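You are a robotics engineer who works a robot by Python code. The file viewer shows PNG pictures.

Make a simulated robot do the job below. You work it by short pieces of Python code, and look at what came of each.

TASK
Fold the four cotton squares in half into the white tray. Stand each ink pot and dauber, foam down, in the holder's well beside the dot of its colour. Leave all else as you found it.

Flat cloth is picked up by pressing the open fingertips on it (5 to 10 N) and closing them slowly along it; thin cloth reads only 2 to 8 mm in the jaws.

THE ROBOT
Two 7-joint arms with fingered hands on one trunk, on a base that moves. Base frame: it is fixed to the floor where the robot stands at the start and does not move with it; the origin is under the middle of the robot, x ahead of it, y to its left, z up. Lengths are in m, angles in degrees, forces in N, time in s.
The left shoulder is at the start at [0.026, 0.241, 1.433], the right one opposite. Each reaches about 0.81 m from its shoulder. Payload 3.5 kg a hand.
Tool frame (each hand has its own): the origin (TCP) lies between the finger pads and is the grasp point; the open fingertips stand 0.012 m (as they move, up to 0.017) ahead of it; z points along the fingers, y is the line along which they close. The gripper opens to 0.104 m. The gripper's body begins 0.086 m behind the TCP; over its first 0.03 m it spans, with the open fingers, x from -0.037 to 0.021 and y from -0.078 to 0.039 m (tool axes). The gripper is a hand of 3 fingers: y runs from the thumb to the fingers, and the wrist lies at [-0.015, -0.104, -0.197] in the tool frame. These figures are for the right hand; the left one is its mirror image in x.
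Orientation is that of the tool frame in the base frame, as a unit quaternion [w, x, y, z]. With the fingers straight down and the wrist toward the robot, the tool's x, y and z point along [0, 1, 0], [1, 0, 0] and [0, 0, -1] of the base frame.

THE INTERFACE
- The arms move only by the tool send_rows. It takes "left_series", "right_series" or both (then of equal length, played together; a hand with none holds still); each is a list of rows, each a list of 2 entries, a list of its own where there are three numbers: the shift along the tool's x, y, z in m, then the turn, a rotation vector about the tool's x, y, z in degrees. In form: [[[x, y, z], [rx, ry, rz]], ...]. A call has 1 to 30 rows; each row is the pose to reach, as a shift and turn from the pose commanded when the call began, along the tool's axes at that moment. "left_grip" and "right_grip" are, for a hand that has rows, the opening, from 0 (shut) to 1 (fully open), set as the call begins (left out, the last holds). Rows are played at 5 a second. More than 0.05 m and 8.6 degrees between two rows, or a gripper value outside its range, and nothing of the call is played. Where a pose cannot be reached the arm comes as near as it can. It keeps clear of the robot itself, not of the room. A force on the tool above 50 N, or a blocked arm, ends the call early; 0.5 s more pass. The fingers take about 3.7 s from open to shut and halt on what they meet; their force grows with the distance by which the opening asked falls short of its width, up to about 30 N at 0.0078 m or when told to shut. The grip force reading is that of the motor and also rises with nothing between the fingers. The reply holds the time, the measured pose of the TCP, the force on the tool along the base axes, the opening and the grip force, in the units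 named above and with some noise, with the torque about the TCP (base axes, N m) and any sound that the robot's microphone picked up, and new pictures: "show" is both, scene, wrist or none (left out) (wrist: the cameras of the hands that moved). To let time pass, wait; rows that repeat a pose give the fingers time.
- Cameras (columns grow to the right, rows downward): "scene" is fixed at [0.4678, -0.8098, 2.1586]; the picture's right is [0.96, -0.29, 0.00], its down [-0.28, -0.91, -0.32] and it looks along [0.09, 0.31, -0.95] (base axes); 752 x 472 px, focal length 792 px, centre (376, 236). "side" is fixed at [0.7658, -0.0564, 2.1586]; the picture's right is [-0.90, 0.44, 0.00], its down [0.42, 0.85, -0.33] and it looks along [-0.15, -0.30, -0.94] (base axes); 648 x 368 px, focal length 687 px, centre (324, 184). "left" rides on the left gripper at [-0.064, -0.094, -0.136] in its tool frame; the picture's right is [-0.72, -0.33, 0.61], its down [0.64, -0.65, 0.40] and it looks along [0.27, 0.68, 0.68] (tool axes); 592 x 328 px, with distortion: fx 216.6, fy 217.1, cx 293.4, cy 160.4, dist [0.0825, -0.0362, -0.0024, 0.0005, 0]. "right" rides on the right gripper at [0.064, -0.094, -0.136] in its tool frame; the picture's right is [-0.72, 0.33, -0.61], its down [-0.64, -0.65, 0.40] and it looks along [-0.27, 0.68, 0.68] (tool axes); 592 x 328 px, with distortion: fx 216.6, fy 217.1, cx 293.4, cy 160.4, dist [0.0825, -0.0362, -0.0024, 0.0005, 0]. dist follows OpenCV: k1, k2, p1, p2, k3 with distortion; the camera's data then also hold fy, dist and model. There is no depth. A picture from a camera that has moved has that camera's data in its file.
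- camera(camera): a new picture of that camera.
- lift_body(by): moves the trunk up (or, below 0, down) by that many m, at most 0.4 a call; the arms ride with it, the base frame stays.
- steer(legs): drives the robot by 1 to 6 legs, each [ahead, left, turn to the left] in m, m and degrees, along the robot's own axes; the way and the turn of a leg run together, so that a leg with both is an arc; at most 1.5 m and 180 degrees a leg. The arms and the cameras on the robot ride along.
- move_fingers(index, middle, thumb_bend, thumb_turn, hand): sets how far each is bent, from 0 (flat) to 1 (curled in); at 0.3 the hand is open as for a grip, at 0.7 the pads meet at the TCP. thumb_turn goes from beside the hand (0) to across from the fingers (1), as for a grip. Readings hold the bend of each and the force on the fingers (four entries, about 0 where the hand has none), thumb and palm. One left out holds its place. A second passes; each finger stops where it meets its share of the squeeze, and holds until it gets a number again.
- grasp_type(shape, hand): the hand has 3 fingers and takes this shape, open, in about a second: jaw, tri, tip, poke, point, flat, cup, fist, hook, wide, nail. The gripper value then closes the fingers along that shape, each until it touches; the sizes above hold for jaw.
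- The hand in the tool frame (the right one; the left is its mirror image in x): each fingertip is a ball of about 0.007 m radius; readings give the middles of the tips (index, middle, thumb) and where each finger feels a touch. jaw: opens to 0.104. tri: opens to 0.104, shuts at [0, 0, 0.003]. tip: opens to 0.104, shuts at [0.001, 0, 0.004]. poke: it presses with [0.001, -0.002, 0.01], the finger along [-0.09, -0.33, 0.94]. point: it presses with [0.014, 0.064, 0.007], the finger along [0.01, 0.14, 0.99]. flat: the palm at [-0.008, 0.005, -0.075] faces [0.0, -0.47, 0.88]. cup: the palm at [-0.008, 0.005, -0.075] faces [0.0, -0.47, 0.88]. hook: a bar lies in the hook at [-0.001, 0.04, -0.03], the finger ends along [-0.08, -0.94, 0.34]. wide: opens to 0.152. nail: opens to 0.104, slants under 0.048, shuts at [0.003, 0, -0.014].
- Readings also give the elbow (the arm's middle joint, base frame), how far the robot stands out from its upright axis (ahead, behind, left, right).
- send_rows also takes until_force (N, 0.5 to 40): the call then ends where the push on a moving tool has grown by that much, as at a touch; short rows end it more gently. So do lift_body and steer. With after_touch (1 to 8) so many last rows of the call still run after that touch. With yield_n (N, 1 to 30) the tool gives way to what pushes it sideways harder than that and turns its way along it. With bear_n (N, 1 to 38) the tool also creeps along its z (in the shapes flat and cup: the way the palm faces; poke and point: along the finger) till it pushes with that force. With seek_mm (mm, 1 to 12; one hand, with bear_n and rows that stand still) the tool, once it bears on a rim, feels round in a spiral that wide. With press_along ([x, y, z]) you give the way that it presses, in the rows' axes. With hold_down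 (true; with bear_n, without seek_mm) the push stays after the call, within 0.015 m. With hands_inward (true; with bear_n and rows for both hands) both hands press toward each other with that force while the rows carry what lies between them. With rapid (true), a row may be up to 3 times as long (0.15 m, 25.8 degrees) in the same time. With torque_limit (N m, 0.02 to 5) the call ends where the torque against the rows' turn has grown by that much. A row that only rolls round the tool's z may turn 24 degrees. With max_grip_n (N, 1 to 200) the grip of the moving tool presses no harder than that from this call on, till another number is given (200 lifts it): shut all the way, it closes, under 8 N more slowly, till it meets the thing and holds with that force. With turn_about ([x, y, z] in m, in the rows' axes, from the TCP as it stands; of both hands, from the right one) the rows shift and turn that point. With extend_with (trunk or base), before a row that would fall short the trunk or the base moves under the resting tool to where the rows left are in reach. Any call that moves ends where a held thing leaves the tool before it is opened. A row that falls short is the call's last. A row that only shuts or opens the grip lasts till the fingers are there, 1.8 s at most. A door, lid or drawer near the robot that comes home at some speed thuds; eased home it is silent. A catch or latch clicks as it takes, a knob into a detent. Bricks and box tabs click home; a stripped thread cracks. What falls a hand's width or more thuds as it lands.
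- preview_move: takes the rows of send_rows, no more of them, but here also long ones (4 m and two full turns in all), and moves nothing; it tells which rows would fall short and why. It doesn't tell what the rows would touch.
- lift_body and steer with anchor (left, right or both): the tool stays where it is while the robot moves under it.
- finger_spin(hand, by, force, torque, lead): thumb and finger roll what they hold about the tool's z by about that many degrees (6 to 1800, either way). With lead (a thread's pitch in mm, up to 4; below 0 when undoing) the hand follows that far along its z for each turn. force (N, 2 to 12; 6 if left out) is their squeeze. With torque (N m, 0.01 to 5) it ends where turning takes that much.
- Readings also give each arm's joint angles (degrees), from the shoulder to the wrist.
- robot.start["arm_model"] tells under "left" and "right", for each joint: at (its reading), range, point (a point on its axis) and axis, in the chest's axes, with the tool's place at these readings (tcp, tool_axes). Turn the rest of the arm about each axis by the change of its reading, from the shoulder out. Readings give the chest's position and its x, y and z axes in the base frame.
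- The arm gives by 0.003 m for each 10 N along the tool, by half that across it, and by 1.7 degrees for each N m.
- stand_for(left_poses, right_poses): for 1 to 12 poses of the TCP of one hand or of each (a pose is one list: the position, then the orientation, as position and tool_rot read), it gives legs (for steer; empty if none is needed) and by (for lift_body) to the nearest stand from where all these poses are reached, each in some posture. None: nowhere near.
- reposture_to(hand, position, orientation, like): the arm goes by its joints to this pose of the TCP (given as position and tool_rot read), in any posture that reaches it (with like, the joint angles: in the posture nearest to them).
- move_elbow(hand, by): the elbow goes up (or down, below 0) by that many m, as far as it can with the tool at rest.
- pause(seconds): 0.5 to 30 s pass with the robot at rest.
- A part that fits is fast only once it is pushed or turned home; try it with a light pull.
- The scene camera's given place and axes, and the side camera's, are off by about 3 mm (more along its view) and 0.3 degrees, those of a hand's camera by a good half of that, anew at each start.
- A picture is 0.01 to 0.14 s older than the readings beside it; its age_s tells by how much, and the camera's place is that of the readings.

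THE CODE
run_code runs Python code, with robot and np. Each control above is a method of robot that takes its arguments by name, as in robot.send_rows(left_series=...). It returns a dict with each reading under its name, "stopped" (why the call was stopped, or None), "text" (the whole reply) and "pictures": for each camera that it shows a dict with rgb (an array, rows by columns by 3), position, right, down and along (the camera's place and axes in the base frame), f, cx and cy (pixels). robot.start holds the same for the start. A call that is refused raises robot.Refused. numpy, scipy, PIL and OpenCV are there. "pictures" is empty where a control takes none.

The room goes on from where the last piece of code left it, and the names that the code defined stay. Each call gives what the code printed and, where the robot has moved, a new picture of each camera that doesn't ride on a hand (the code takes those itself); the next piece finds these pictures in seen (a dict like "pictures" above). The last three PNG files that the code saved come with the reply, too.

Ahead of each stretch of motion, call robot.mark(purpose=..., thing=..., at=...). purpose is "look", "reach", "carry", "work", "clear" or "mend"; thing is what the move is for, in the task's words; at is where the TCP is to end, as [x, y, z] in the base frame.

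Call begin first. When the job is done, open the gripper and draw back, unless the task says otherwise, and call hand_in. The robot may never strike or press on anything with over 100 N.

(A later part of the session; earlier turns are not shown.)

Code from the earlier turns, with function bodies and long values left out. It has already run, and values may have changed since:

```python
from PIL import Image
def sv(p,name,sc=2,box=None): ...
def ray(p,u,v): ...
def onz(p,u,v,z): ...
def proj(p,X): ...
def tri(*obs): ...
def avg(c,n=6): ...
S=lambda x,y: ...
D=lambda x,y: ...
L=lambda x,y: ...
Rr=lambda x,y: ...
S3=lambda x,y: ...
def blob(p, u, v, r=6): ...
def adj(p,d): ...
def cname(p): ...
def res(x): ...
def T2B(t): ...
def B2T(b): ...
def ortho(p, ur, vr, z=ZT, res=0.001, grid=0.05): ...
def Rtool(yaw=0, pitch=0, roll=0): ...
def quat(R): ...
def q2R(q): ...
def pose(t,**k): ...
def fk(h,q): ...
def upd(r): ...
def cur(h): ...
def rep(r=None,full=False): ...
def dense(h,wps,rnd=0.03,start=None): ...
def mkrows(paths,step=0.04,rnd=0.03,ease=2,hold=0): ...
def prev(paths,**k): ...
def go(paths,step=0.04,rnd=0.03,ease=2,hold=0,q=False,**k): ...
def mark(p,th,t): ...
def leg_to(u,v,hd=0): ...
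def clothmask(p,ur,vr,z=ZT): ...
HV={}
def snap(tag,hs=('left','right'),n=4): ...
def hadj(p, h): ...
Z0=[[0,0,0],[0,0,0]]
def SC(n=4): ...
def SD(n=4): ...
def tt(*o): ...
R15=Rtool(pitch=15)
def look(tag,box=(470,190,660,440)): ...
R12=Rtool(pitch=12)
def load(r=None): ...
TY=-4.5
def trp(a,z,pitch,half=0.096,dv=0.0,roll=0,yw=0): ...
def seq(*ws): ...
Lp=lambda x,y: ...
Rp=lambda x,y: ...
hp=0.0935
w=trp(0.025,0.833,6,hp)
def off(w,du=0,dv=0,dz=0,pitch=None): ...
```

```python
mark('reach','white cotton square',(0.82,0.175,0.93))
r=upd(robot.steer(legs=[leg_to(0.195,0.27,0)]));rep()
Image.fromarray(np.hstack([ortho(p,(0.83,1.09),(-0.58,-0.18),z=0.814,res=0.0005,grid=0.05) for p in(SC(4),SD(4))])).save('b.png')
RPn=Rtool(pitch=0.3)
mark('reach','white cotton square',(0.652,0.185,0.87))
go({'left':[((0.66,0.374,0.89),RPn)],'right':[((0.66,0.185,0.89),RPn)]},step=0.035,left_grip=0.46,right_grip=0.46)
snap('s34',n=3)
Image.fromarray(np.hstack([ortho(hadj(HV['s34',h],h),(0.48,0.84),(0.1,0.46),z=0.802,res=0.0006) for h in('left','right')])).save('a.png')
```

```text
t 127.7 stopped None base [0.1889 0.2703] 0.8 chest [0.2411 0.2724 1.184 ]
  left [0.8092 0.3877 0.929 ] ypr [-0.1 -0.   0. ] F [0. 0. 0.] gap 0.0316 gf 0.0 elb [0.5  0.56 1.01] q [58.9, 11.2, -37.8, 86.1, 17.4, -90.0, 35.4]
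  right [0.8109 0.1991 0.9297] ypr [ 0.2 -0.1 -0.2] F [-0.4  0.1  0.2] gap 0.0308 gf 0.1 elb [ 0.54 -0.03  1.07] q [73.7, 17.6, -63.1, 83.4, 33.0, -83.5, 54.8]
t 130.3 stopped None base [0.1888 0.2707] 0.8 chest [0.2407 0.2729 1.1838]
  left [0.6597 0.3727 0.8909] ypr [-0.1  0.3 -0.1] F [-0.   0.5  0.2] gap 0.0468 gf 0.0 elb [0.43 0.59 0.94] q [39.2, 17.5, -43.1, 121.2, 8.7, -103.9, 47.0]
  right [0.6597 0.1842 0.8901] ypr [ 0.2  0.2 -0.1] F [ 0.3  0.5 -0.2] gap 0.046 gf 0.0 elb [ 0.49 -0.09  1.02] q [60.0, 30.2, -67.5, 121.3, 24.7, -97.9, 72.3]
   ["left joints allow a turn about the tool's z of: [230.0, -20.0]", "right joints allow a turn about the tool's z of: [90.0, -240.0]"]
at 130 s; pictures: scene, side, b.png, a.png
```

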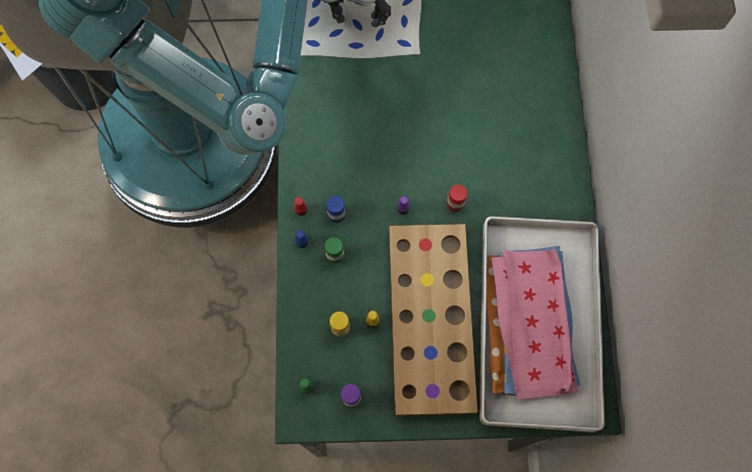

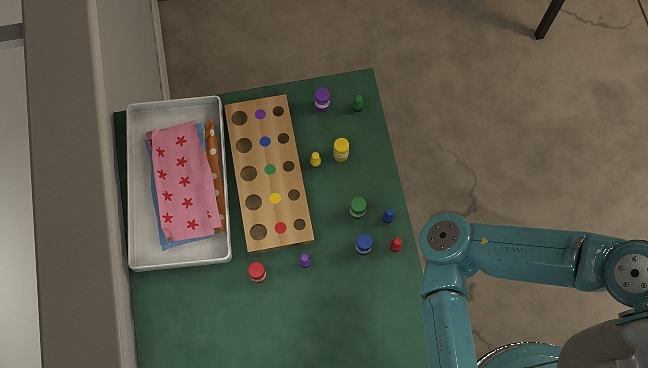

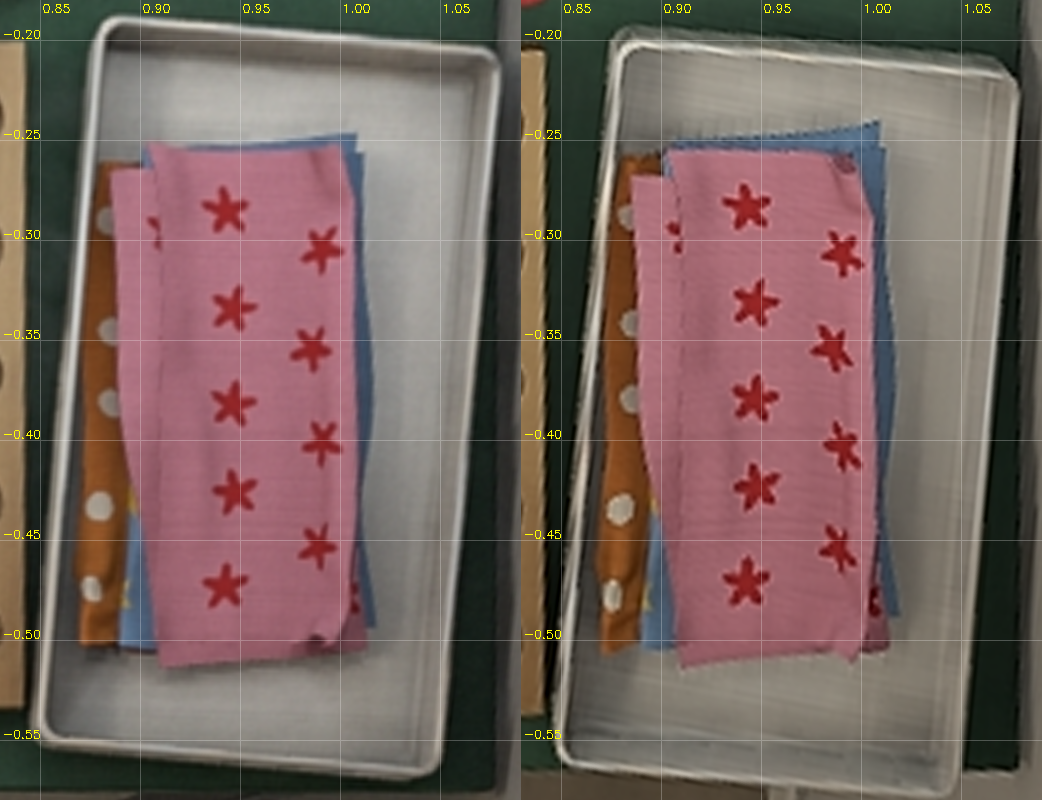

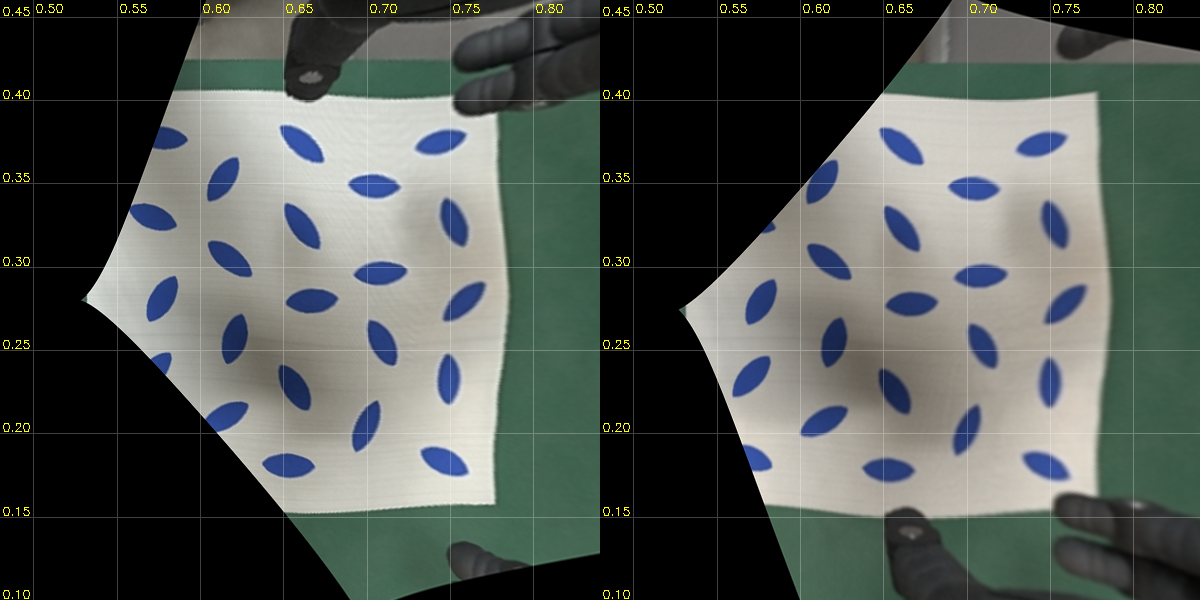

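```python
RPn=Rtool(yaw=-0.5,pitch=0.4)
go({'left':[((0.655,0.373,0.817),RPn)],'right':[((0.6535,0.184,0.818),RPn)]},step=0.025,ease=1,q=True)
r=upd(robot.send_rows(left_series=[Z0]*6,right_series=[Z0]*6,bear_n=8));rep(full=True);load()
```

```text
t 133.4 stopped None base [0.1888 0.2707] 0.8 chest [0.2397 0.273  1.1842]
  left [0.6553 0.3732 0.812 ] ypr [-0.5  0.3  0. ] F [-0.9  1.2  6.5] gap 0.0472 gf 0.1 elb [0.39 0.6  0.92] q [31.7, 20.5, -47.2, 114.6, 3.6, -89.5, 49.5]
     [0.1, 0.0, 0.0, 0.0, 0.1, 0.0] [[-0.006, 0.0305, 0.0035], [0.0107, 0.0312, 0.0041], [0.001, -0.0316, 0.0027]]
  right [0.6546 0.1843 0.8135] ypr [-0.7  0.6  0.4] F [ 0.6 -1.   9.5] gap 0.0472 gf 0.0 elb [ 0.46 -0.1   0.99] q [51.8, 30.6, -72.1, 115.1, 14.6, -87.9, 74.7]
     [0.1, 0.0, 0.0, 0.0, 1.1, 0.1] [[0.0061, 0.0306, 0.0038], [-0.0104, 0.0311, 0.0051], [-0.0006, -0.0317, 0.0027]]
   ["left joints allow a turn about the tool's z of: [230.0, -60.0]", "right joints allow a turn about the tool's z of: [40.0, -230.0]"]
left F [-0.5006  1.0455  6.31  ] M [-0.0105  0.0386 -0.05  ] centre of load du -0.0052 dv -0.0035
right F [ 0.188 -0.809  6.42 ] M [-0.002   0.3517  0.03  ] centre of load du -0.0551 dv 0.0011
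at 133 s; pictures: scene, side
```

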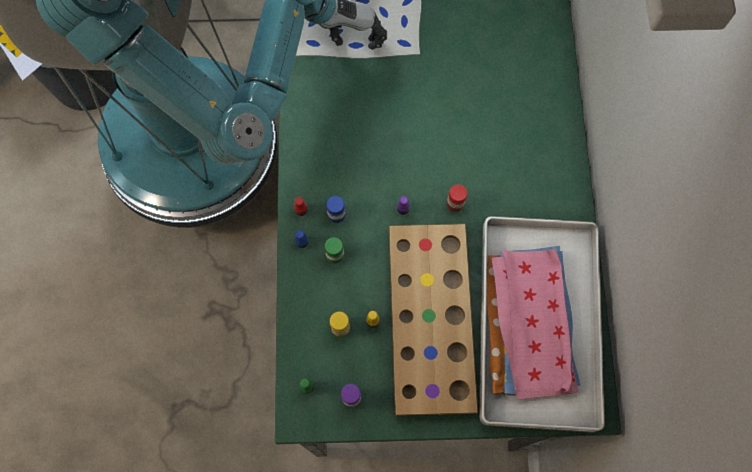

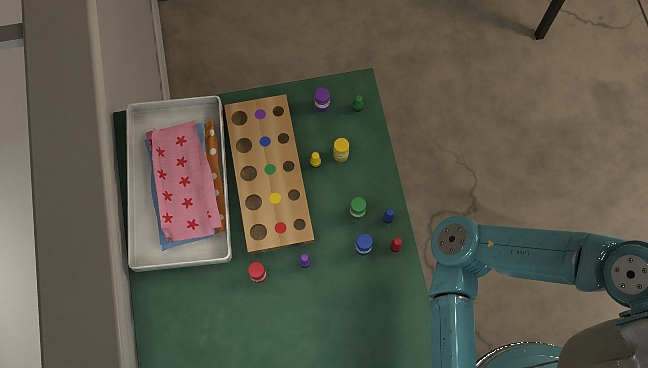

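```python
mark('work','white cotton square',(0.6535,0.184,0.813))
r=upd(robot.send_rows(left_series=[[[0,0,0],[0.15,0,0]]]*9,right_series=[[[0,0,0],[1.0,0,0]]]*9,bear_n=8,left_grip=0.15,right_grip=0.15,max_grip_n=7.5));rep(full=True);load()
snap('s35',n=2);sv(HV['s35','left'],'a.png');sv(HV['s35','right'],'b.png')
Image.fromarray(np.hstack([ortho(hadj(HV['s35',h],h),(0.5,0.8),(0.12,0.43),z=0.803,res=0.0005) for h in('left','right')])).save('c.png')
```

```text
t 135.7 stopped None base [0.1888 0.2707] 0.8 chest [0.2404 0.273  1.1842]
  left [0.6575 0.3732 0.8106] ypr [-0.7  0.8 -0.2] F [ 3.7 -1.5  8.9] gap 0.0152 gf 3.4 elb [0.39 0.6  0.92] q [31.4, 20.7, -47.3, 114.5, 3.0, -88.5, 49.7]
     [0.1, 0.0, 0.0, 0.0, 0.1, 0.1] [[-0.006, 0.0101, 0.0022], [0.0109, 0.0153, 0.0032], [-0.0007, -0.0087, 0.0015]]
  right [0.6567 0.1846 0.812 ] ypr [-0.5  0.5  0.3] F [4.  1.  8.3] gap 0.02 gf 7.6 elb [ 0.46 -0.09  0.99] q [51.8, 30.5, -72.0, 114.6, 14.7, -87.6, 74.4]
     [0.0, 0.0, 0.1, 0.0, 0.0, 0.0] [[0.006, 0.0096, 0.0023], [-0.0109, 0.0193, 0.003], [0.0007, -0.0097, 0.0004]]
   ["left joints allow a turn about the tool's z of: [230.0, -60.0]", "right joints allow a turn about the tool's z of: [40.0, -230.0]"]
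left F [ 1.1576 -0.5257  7.02  ] M [ 0.077  -0.0931  0.    ] centre of load du 0.0114 dv 0.0118
right F [2.21   0.3704 6.87  ] M [-0.0821 -0.2709  0.05  ] centre of load du 0.0359 dv -0.0125
at 136 s; pictures: scene, side, a.png, b.png, c.png
```

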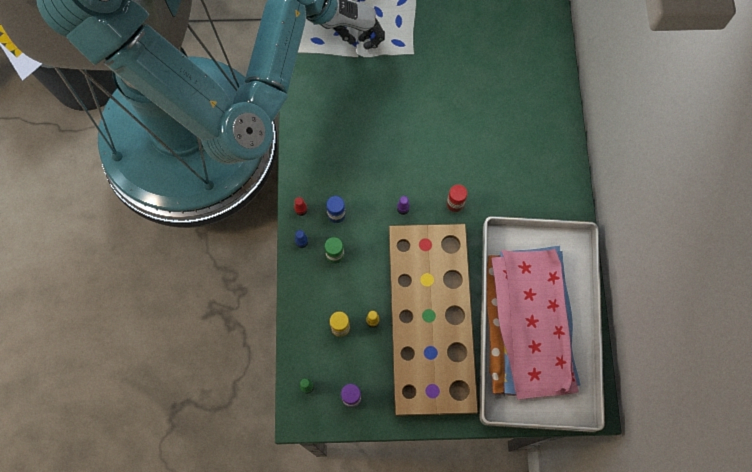

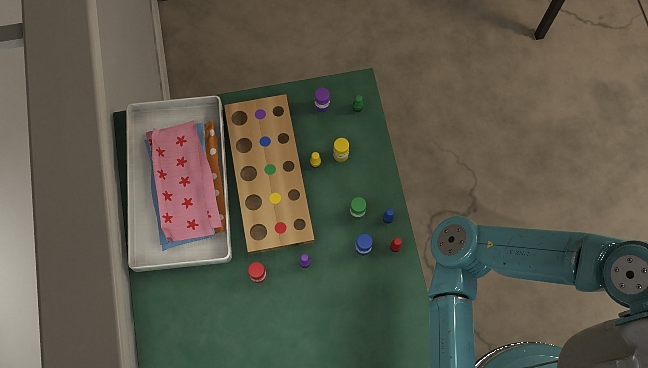

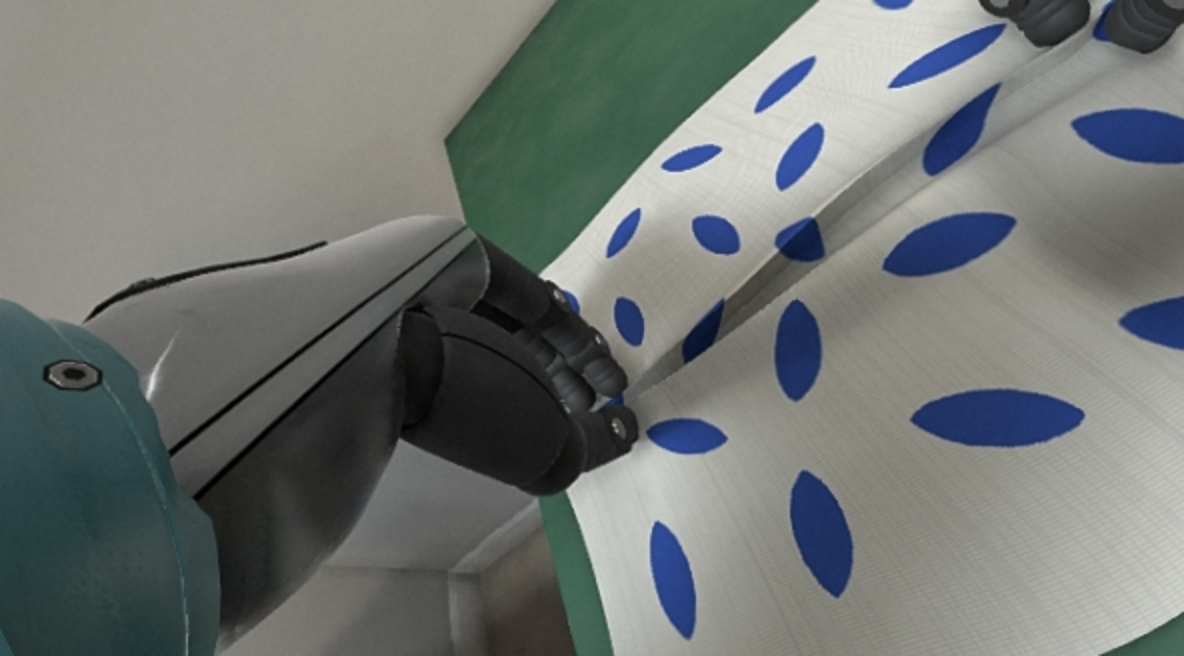

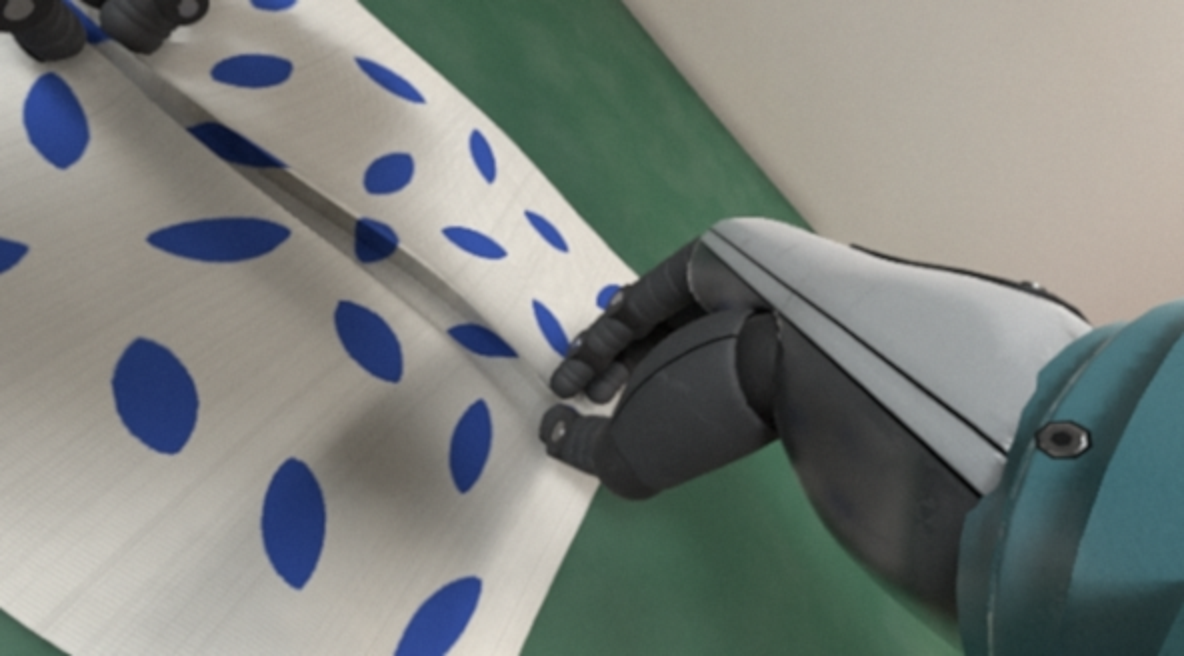

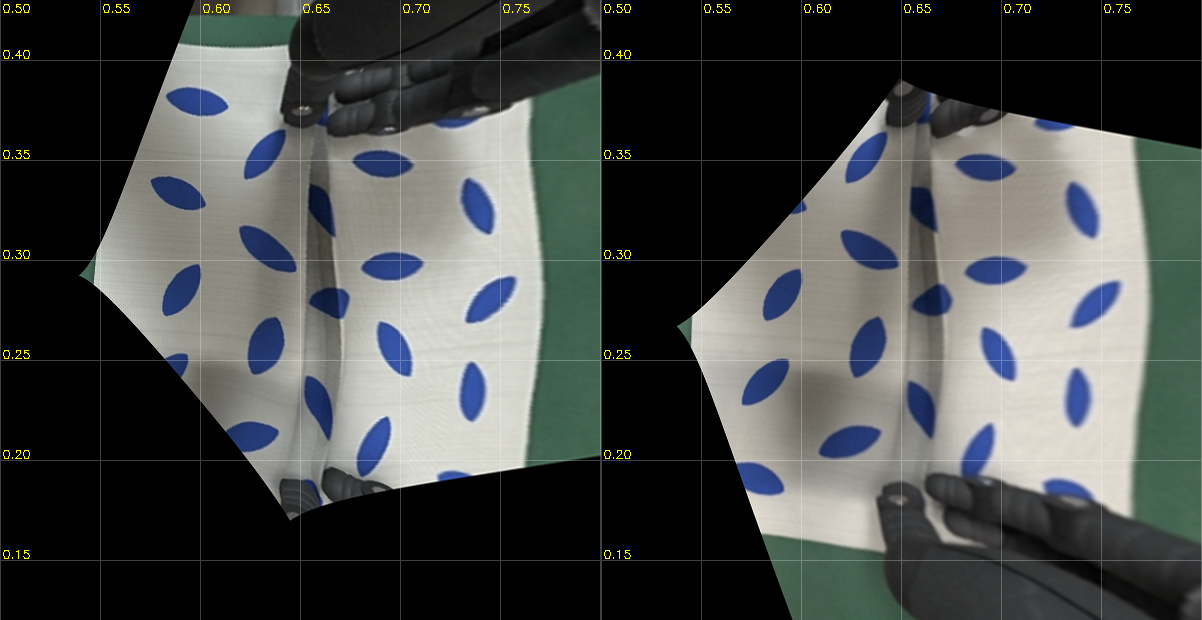

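```python
r=upd(robot.send_rows(left_series=[[[0,0,-0.0005],[0,0,0]]]*6,right_series=[[[0,0,-0.0005],[-0.3,0,0]]]*6,left_grip=0,right_grip=0,max_grip_n=11));rep(full=True)
snap('s36',n=1);sv(HV['s36','left'],'a.png',4,(230,20,530,280));sv(HV['s36','right'],'b.png',4,(60,20,360,280))
Image.fromarray(np.hstack([ortho(hadj(HV['s36',h],h),(0.5,0.8),(0.12,0.43),z=0.803,res=0.0005) for h in('left','right')])).save('c.png')
```

```text
t 137.5 stopped None base [0.1888 0.2707] 0.8 chest [0.2401 0.2729 1.1843]
  left [0.6565 0.3729 0.8109] ypr [-0.5  0.7 -0.2] F [0.8 0.4 8.2] gap 0.0064 gf 11.3 elb [0.39 0.6  0.92] q [31.4, 20.6, -47.3, 114.5, 3.2, -88.9, 49.7]
     [0.0, 0.1, 0.1, 0.1, 0.0, 0.0] [[-0.0055, 0.0083, 0.0033], [0.0104, 0.0072, 0.0017], [-0.001, -0.0061, 0.0009]]
  right [0.6558 0.1847 0.8126] ypr [-0.7  0.5  0.5] F [ 2.4 -0.6  8.4] gap 0.0076 gf 11.5 elb [ 0.46 -0.09  0.99] q [51.7, 30.5, -71.9, 114.8, 14.6, -87.7, 74.6]
     [0.1, 0.0, 0.0, 0.1, 0.0, 0.0] [[0.0058, 0.0074, 0.0028], [-0.0114, 0.0093, 0.002], [0.0017, -0.0054, 0.0006]]
   ["left joints allow a turn about the tool's z of: [230.0, -60.0]", "right joints allow a turn about the tool's z of: [40.0, -230.0]"]
at 137 s; pictures: scene, side, a.png, b.png, c.png
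```

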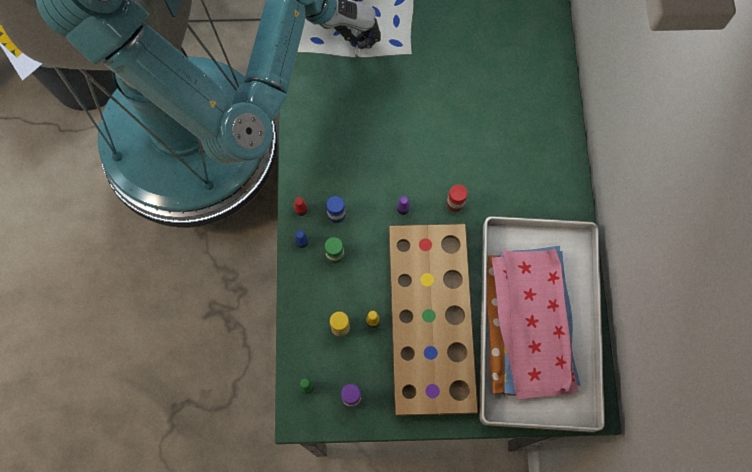

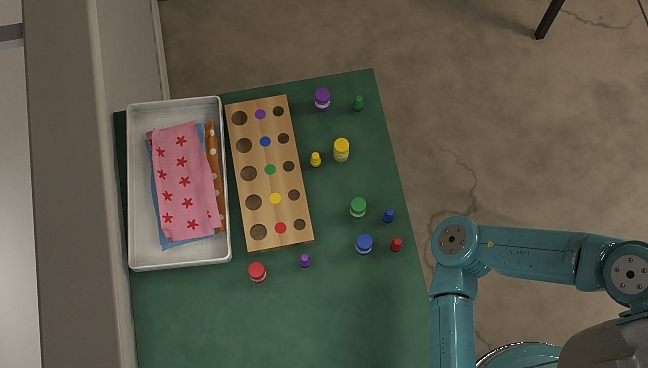

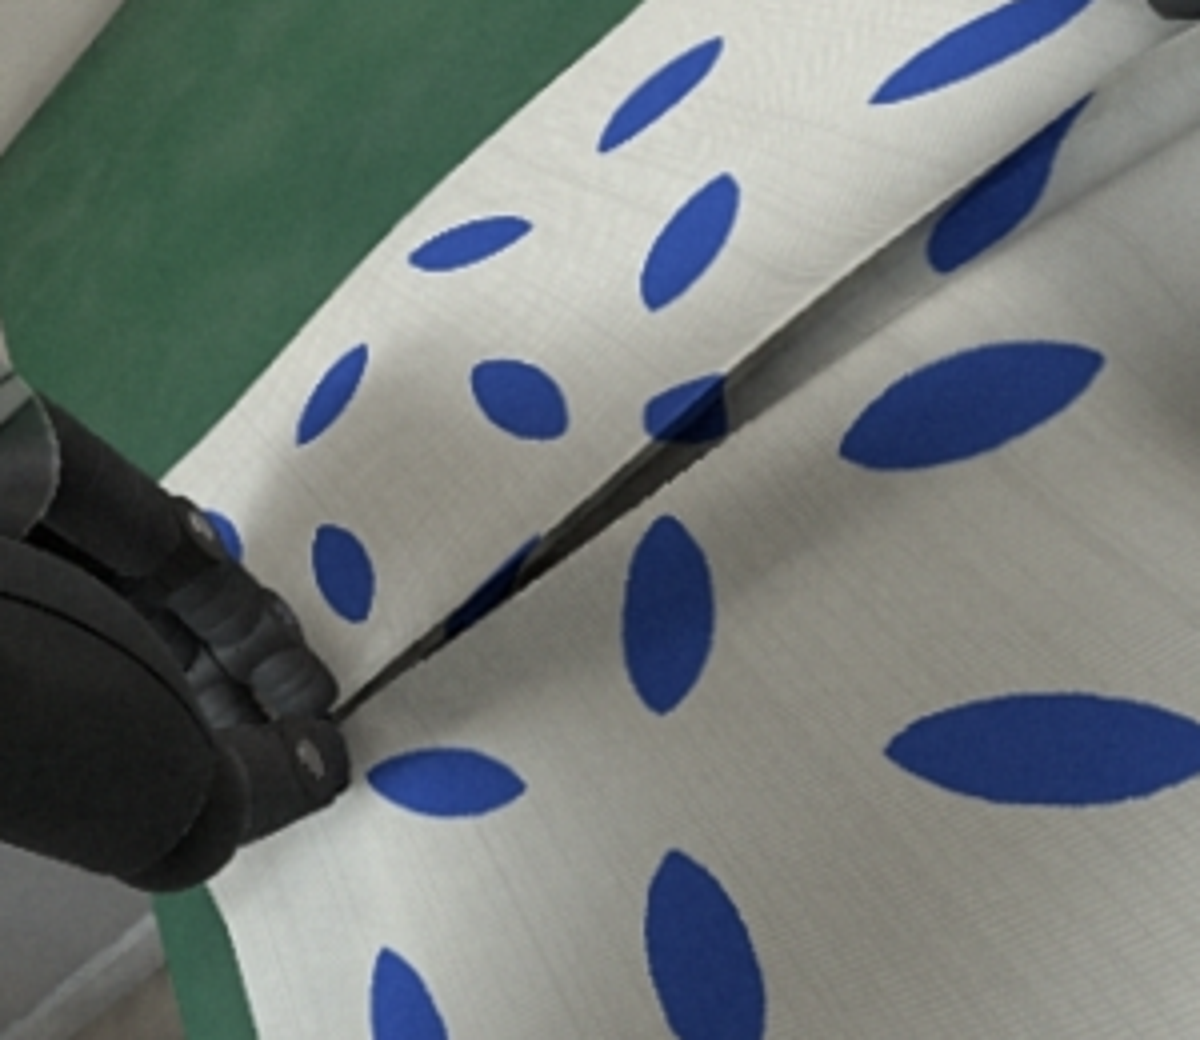

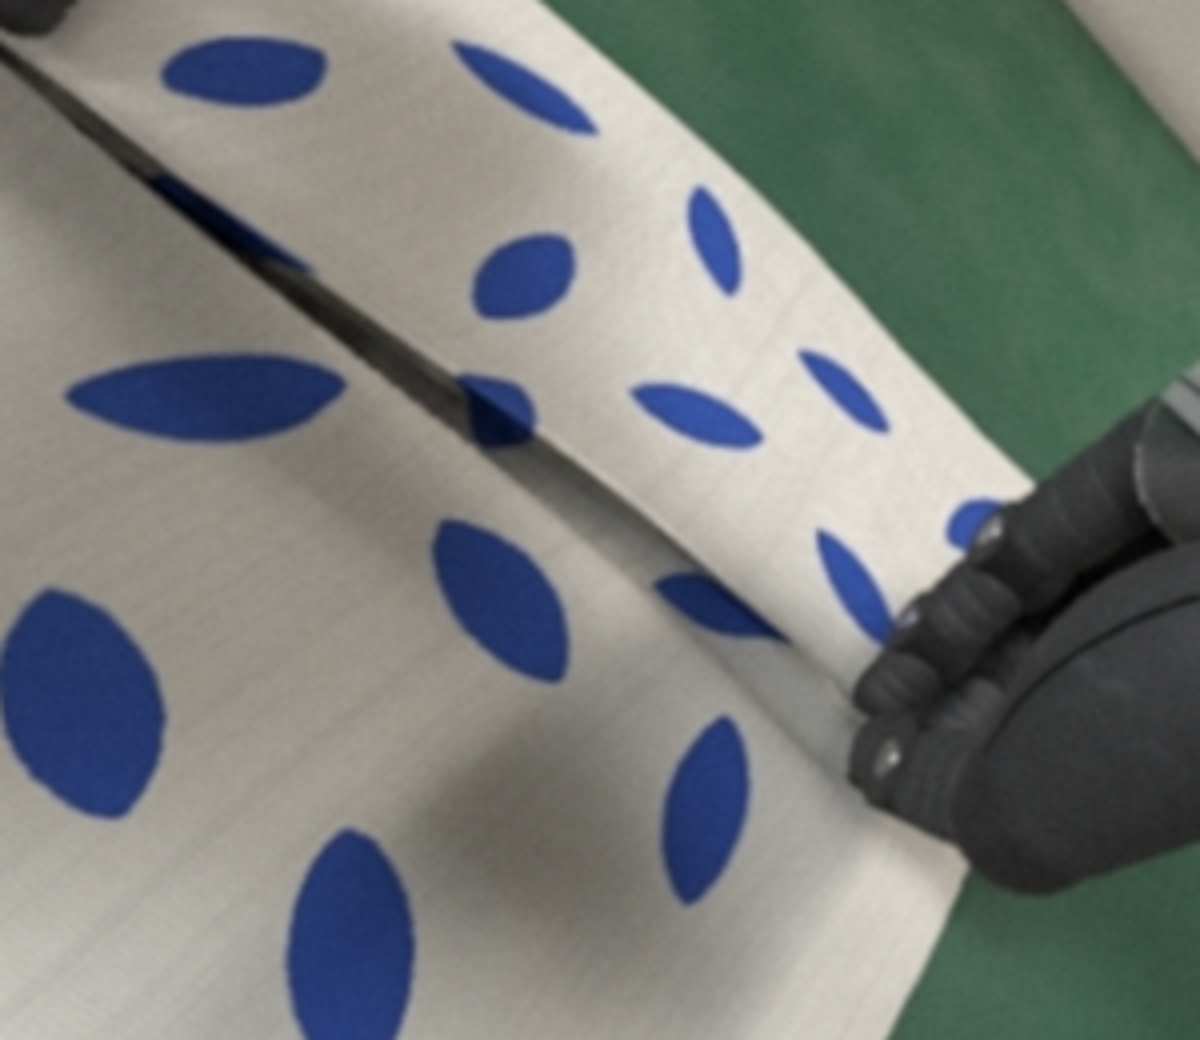

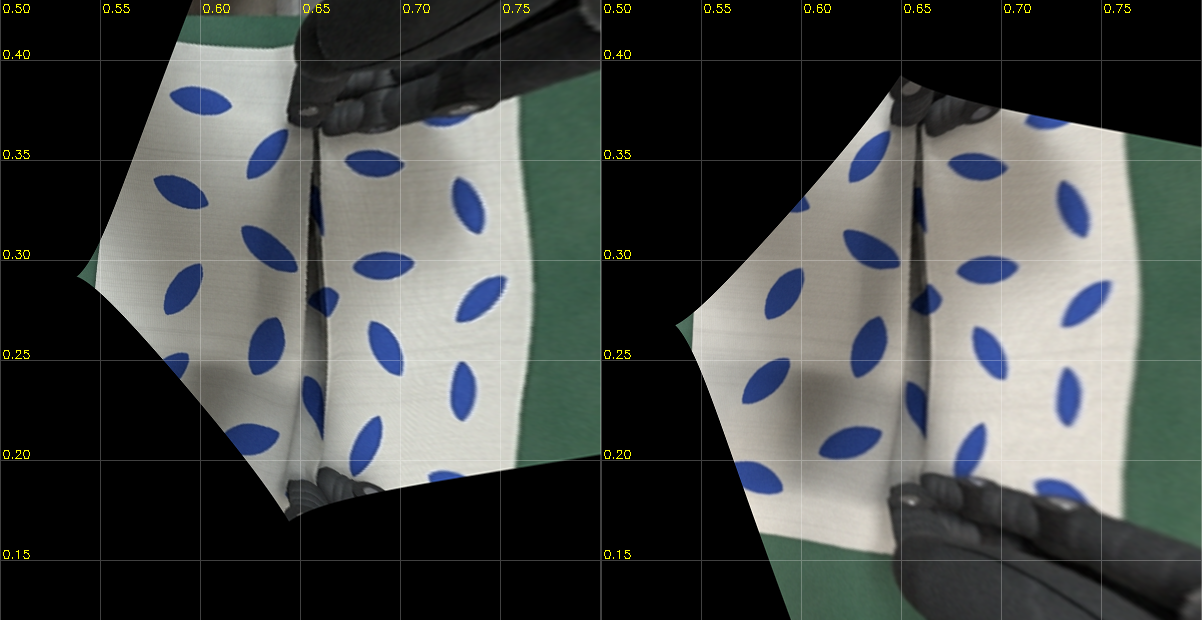

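```python
RQ=Rtool(yaw=-0.5,pitch=2)
go({'left':[((0.656,0.372,0.855),RQ)],'right':[((0.655,0.1855,0.855),RQ)]},step=0.015,ease=1,q=True);rep(full=True)
snap('s37',n=2);sv(HV['s37','left'],'a.png');sv(HV['s37','right'],'b.png')
Image.fromarray(np.hstack([ortho(p,(0.5,0.8),(0.12,0.43),z=0.802,res=0.0006) for p in(hadj(HV['s37','left'],'left'),hadj(HV['s37','right'],'right'),SC(2))])).save('c.png')
```

```text
t 139.0 stopped None base [0.1888 0.2707] 0.8 chest [0.2408 0.273  1.1841]
  left [0.6548 0.3725 0.8511] ypr [-0.4  1.5  0.3] F [ 0.  -0.9  0.1] gap 0.0 gf 10.8 elb [0.4  0.6  0.93] q [34.2, 19.6, -45.9, 119.6, 4.3, -96.3, 48.4]
     [0.0, 0.0, 0.1, 0.0, 0.0, 0.0] [[-0.0075, 0.0047, 0.0046], [0.0108, 0.0042, 0.0023], [0.0004, -0.0049, 0.002]]
  right [0.6533 0.1851 0.8504] ypr [-0.5  1.3 -0.6] F [-0.4  0.7  0. ] gap 0.0008 gf 10.6 elb [ 0.47 -0.09  1.  ] q [54.4, 30.0, -69.8, 119.6, 16.9, -94.6, 73.4]
     [0.0, 0.0, 0.0, 0.1, 0.0, 0.1] [[0.006, 0.0058, 0.0043], [-0.0107, 0.0064, 0.0026], [-0.0003, -0.0037, 0.0019]]
   ["left joints allow a turn about the tool's z of: [230.0, -50.0]", "right joints allow a turn about the tool's z of: [30.0, -240.0]"]
at 139 s; pictures: scene, side, a.png, b.png, c.png
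```

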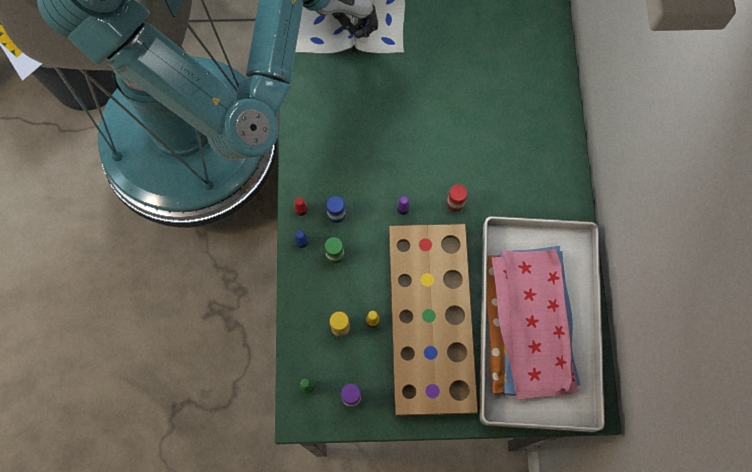

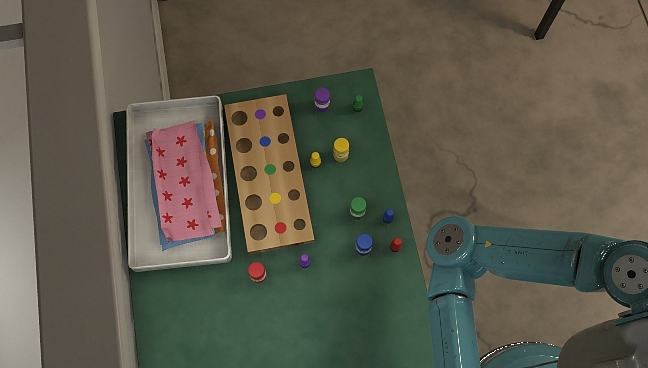

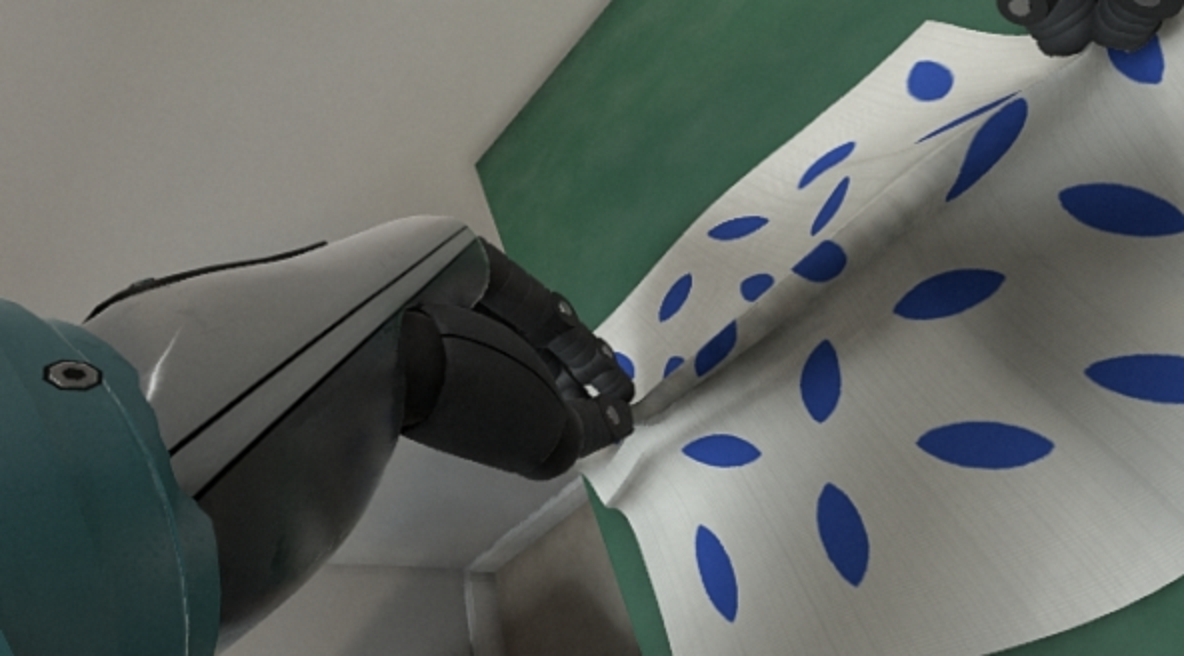

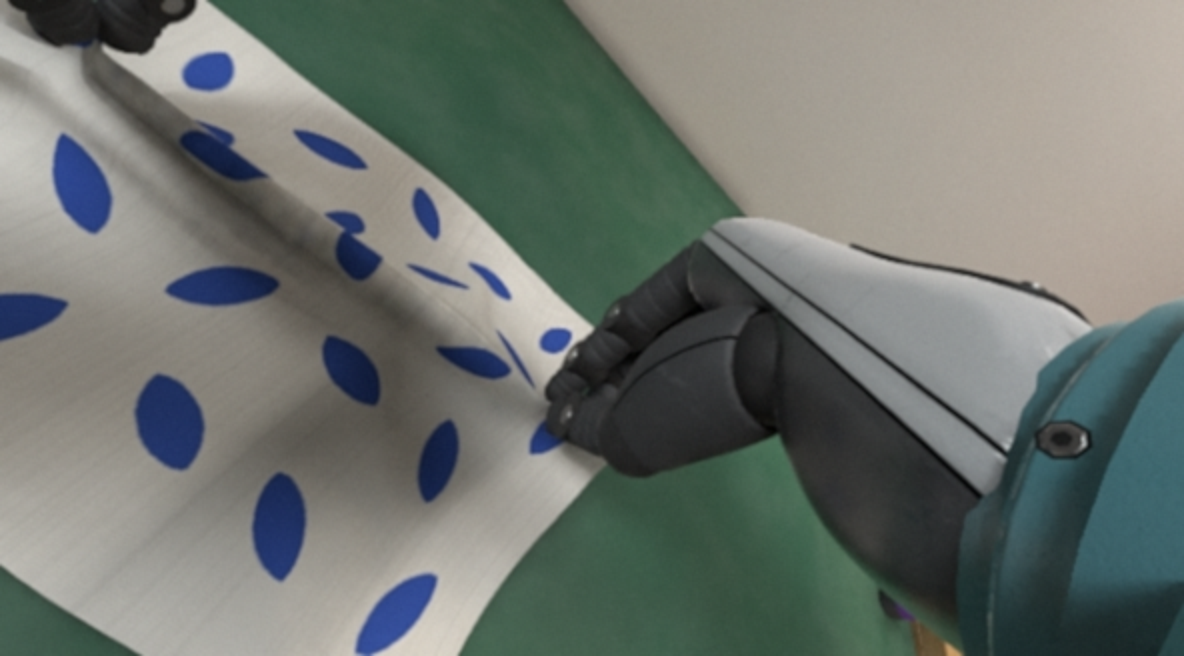

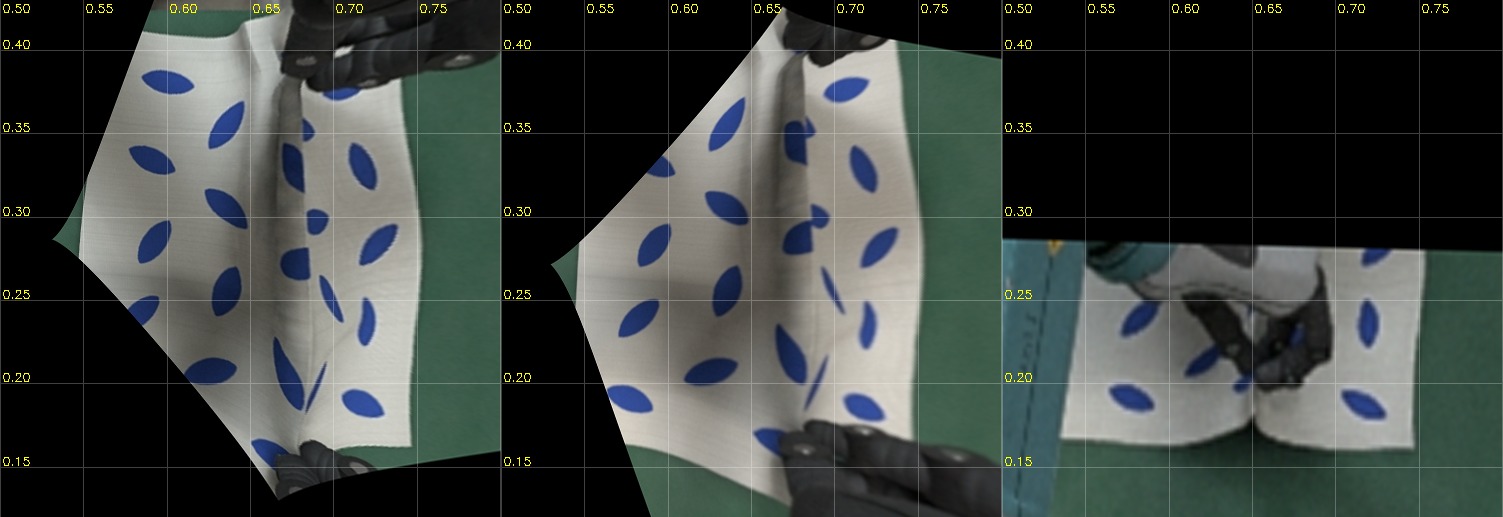

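```python
mark('work','white cotton square',(0.85,0.18,1.005))
go({'left':[((0.66,0.372,0.92),Rtool(pitch=5)),((0.72,0.370,0.995),R12),((0.85,0.366,1.005),R15)],'right':[((0.659,0.1852,0.92),Rtool(pitch=5)),((0.72,0.183,0.995),R12),((0.85,0.179,1.005),R15)]},step=0.028,rnd=0.04,ease=2,q=True);rep(full=True)
```

```text
t 140.4 stopped stopped in row 5 (right hand): the held thing left the tool; the commanded pose is now the measured one base [0.1888 0.2708] 0.8 chest [0.2409 0.2732 1.1836]
  left [0.6742 0.3718 0.9336] ypr [-0.1  6.4  0. ] F [ 0.4  0.3 -0.4] gap 0.0 gf 10.9 elb [0.44 0.58 0.95] q [43.2, 16.9, -42.9, 124.1, 6.8, -105.8, 46.6]
  right [0.6726 0.185  0.9335] ypr [0.3 6.4 0.2] F [-0.1  0.1  0. ] gap 0.0 gf 5.4 elb [ 0.49 -0.09  1.03] q [62.1, 29.6, -64.4, 124.7, 22.2, -101.0, 71.0]
   ["left joints allow a turn about the tool's z of: [240.0, -30.0]", "right joints allow a turn about the tool's z of: [20.0, -240.0]", 'stopped in row 5 (right hand): the held thing left the tool; the commanded pose is now the measured one']
t 140.4 stopped stopped in row 5 (right hand): the held thing left the tool; the commanded pose is now the measured one base [0.1888 0.2708] 0.8 chest [0.2409 0.2732 1.1836]
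  left [0.6742 0.3718 0.9336] ypr [-0.1  6.4  0. ] F [ 0.4  0.3 -0.4] gap 0.0 gf 10.9 elb [0.44 0.58 0.95] q [43.2, 16.9, -42.9, 124.1, 6.8, -105.8, 46.6]
     [0.0, 0.0, 0.0, 0.0, 0.0, 0.0] [[-0.0055, 0.0062, 0.0043], [0.0113, 0.0038, 0.0032], [0.0013, -0.0046, 0.0017]]
  right [0.6726 0.185  0.9335] ypr [0.3 6.4 0.2] F [-0.1  0.1  0. ] gap 0.0 gf 5.4 elb [ 0.49 -0.09  1.03] q [62.1, 29.6, -64.4, 124.7, 22.2, -101.0, 71.0]
     [0.0, 0.1, 0.0, 0.1, 0.1, 0.0] [[0.0061, 0.0024, 0.0046], [-0.0112, 0.0062, 0.0026], [-0.0022, -0.0021, 0.0013]]
   ["left joints allow a turn about the tool's z of: [240.0, -30.0]", "right joints allow a turn about the tool's z of: [20.0, -240.0]", 'stopped in row 5 (right hand): the held thing left the tool; the commanded pose is now the measured one']
at 140 s; pictures: scene, side
```

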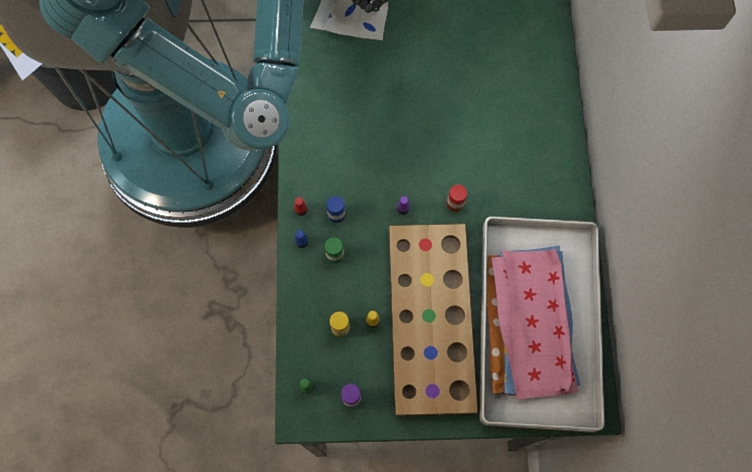

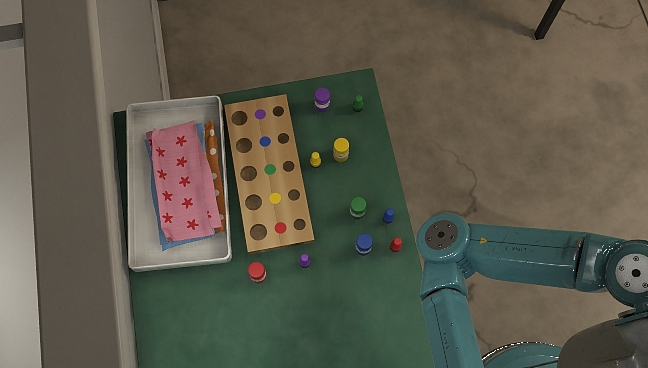

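```python
snap('s38',n=3);sv(HV['s38','left'],'a.png',4,(270,0,592,328));sv(HV['s38','right'],'b.png',4,(0,0,322,328));sv(SC(3),'c.png',10,(410,0,510,60))
```

```text
at 141 s; pictures: a.png, b.png, c.png
```

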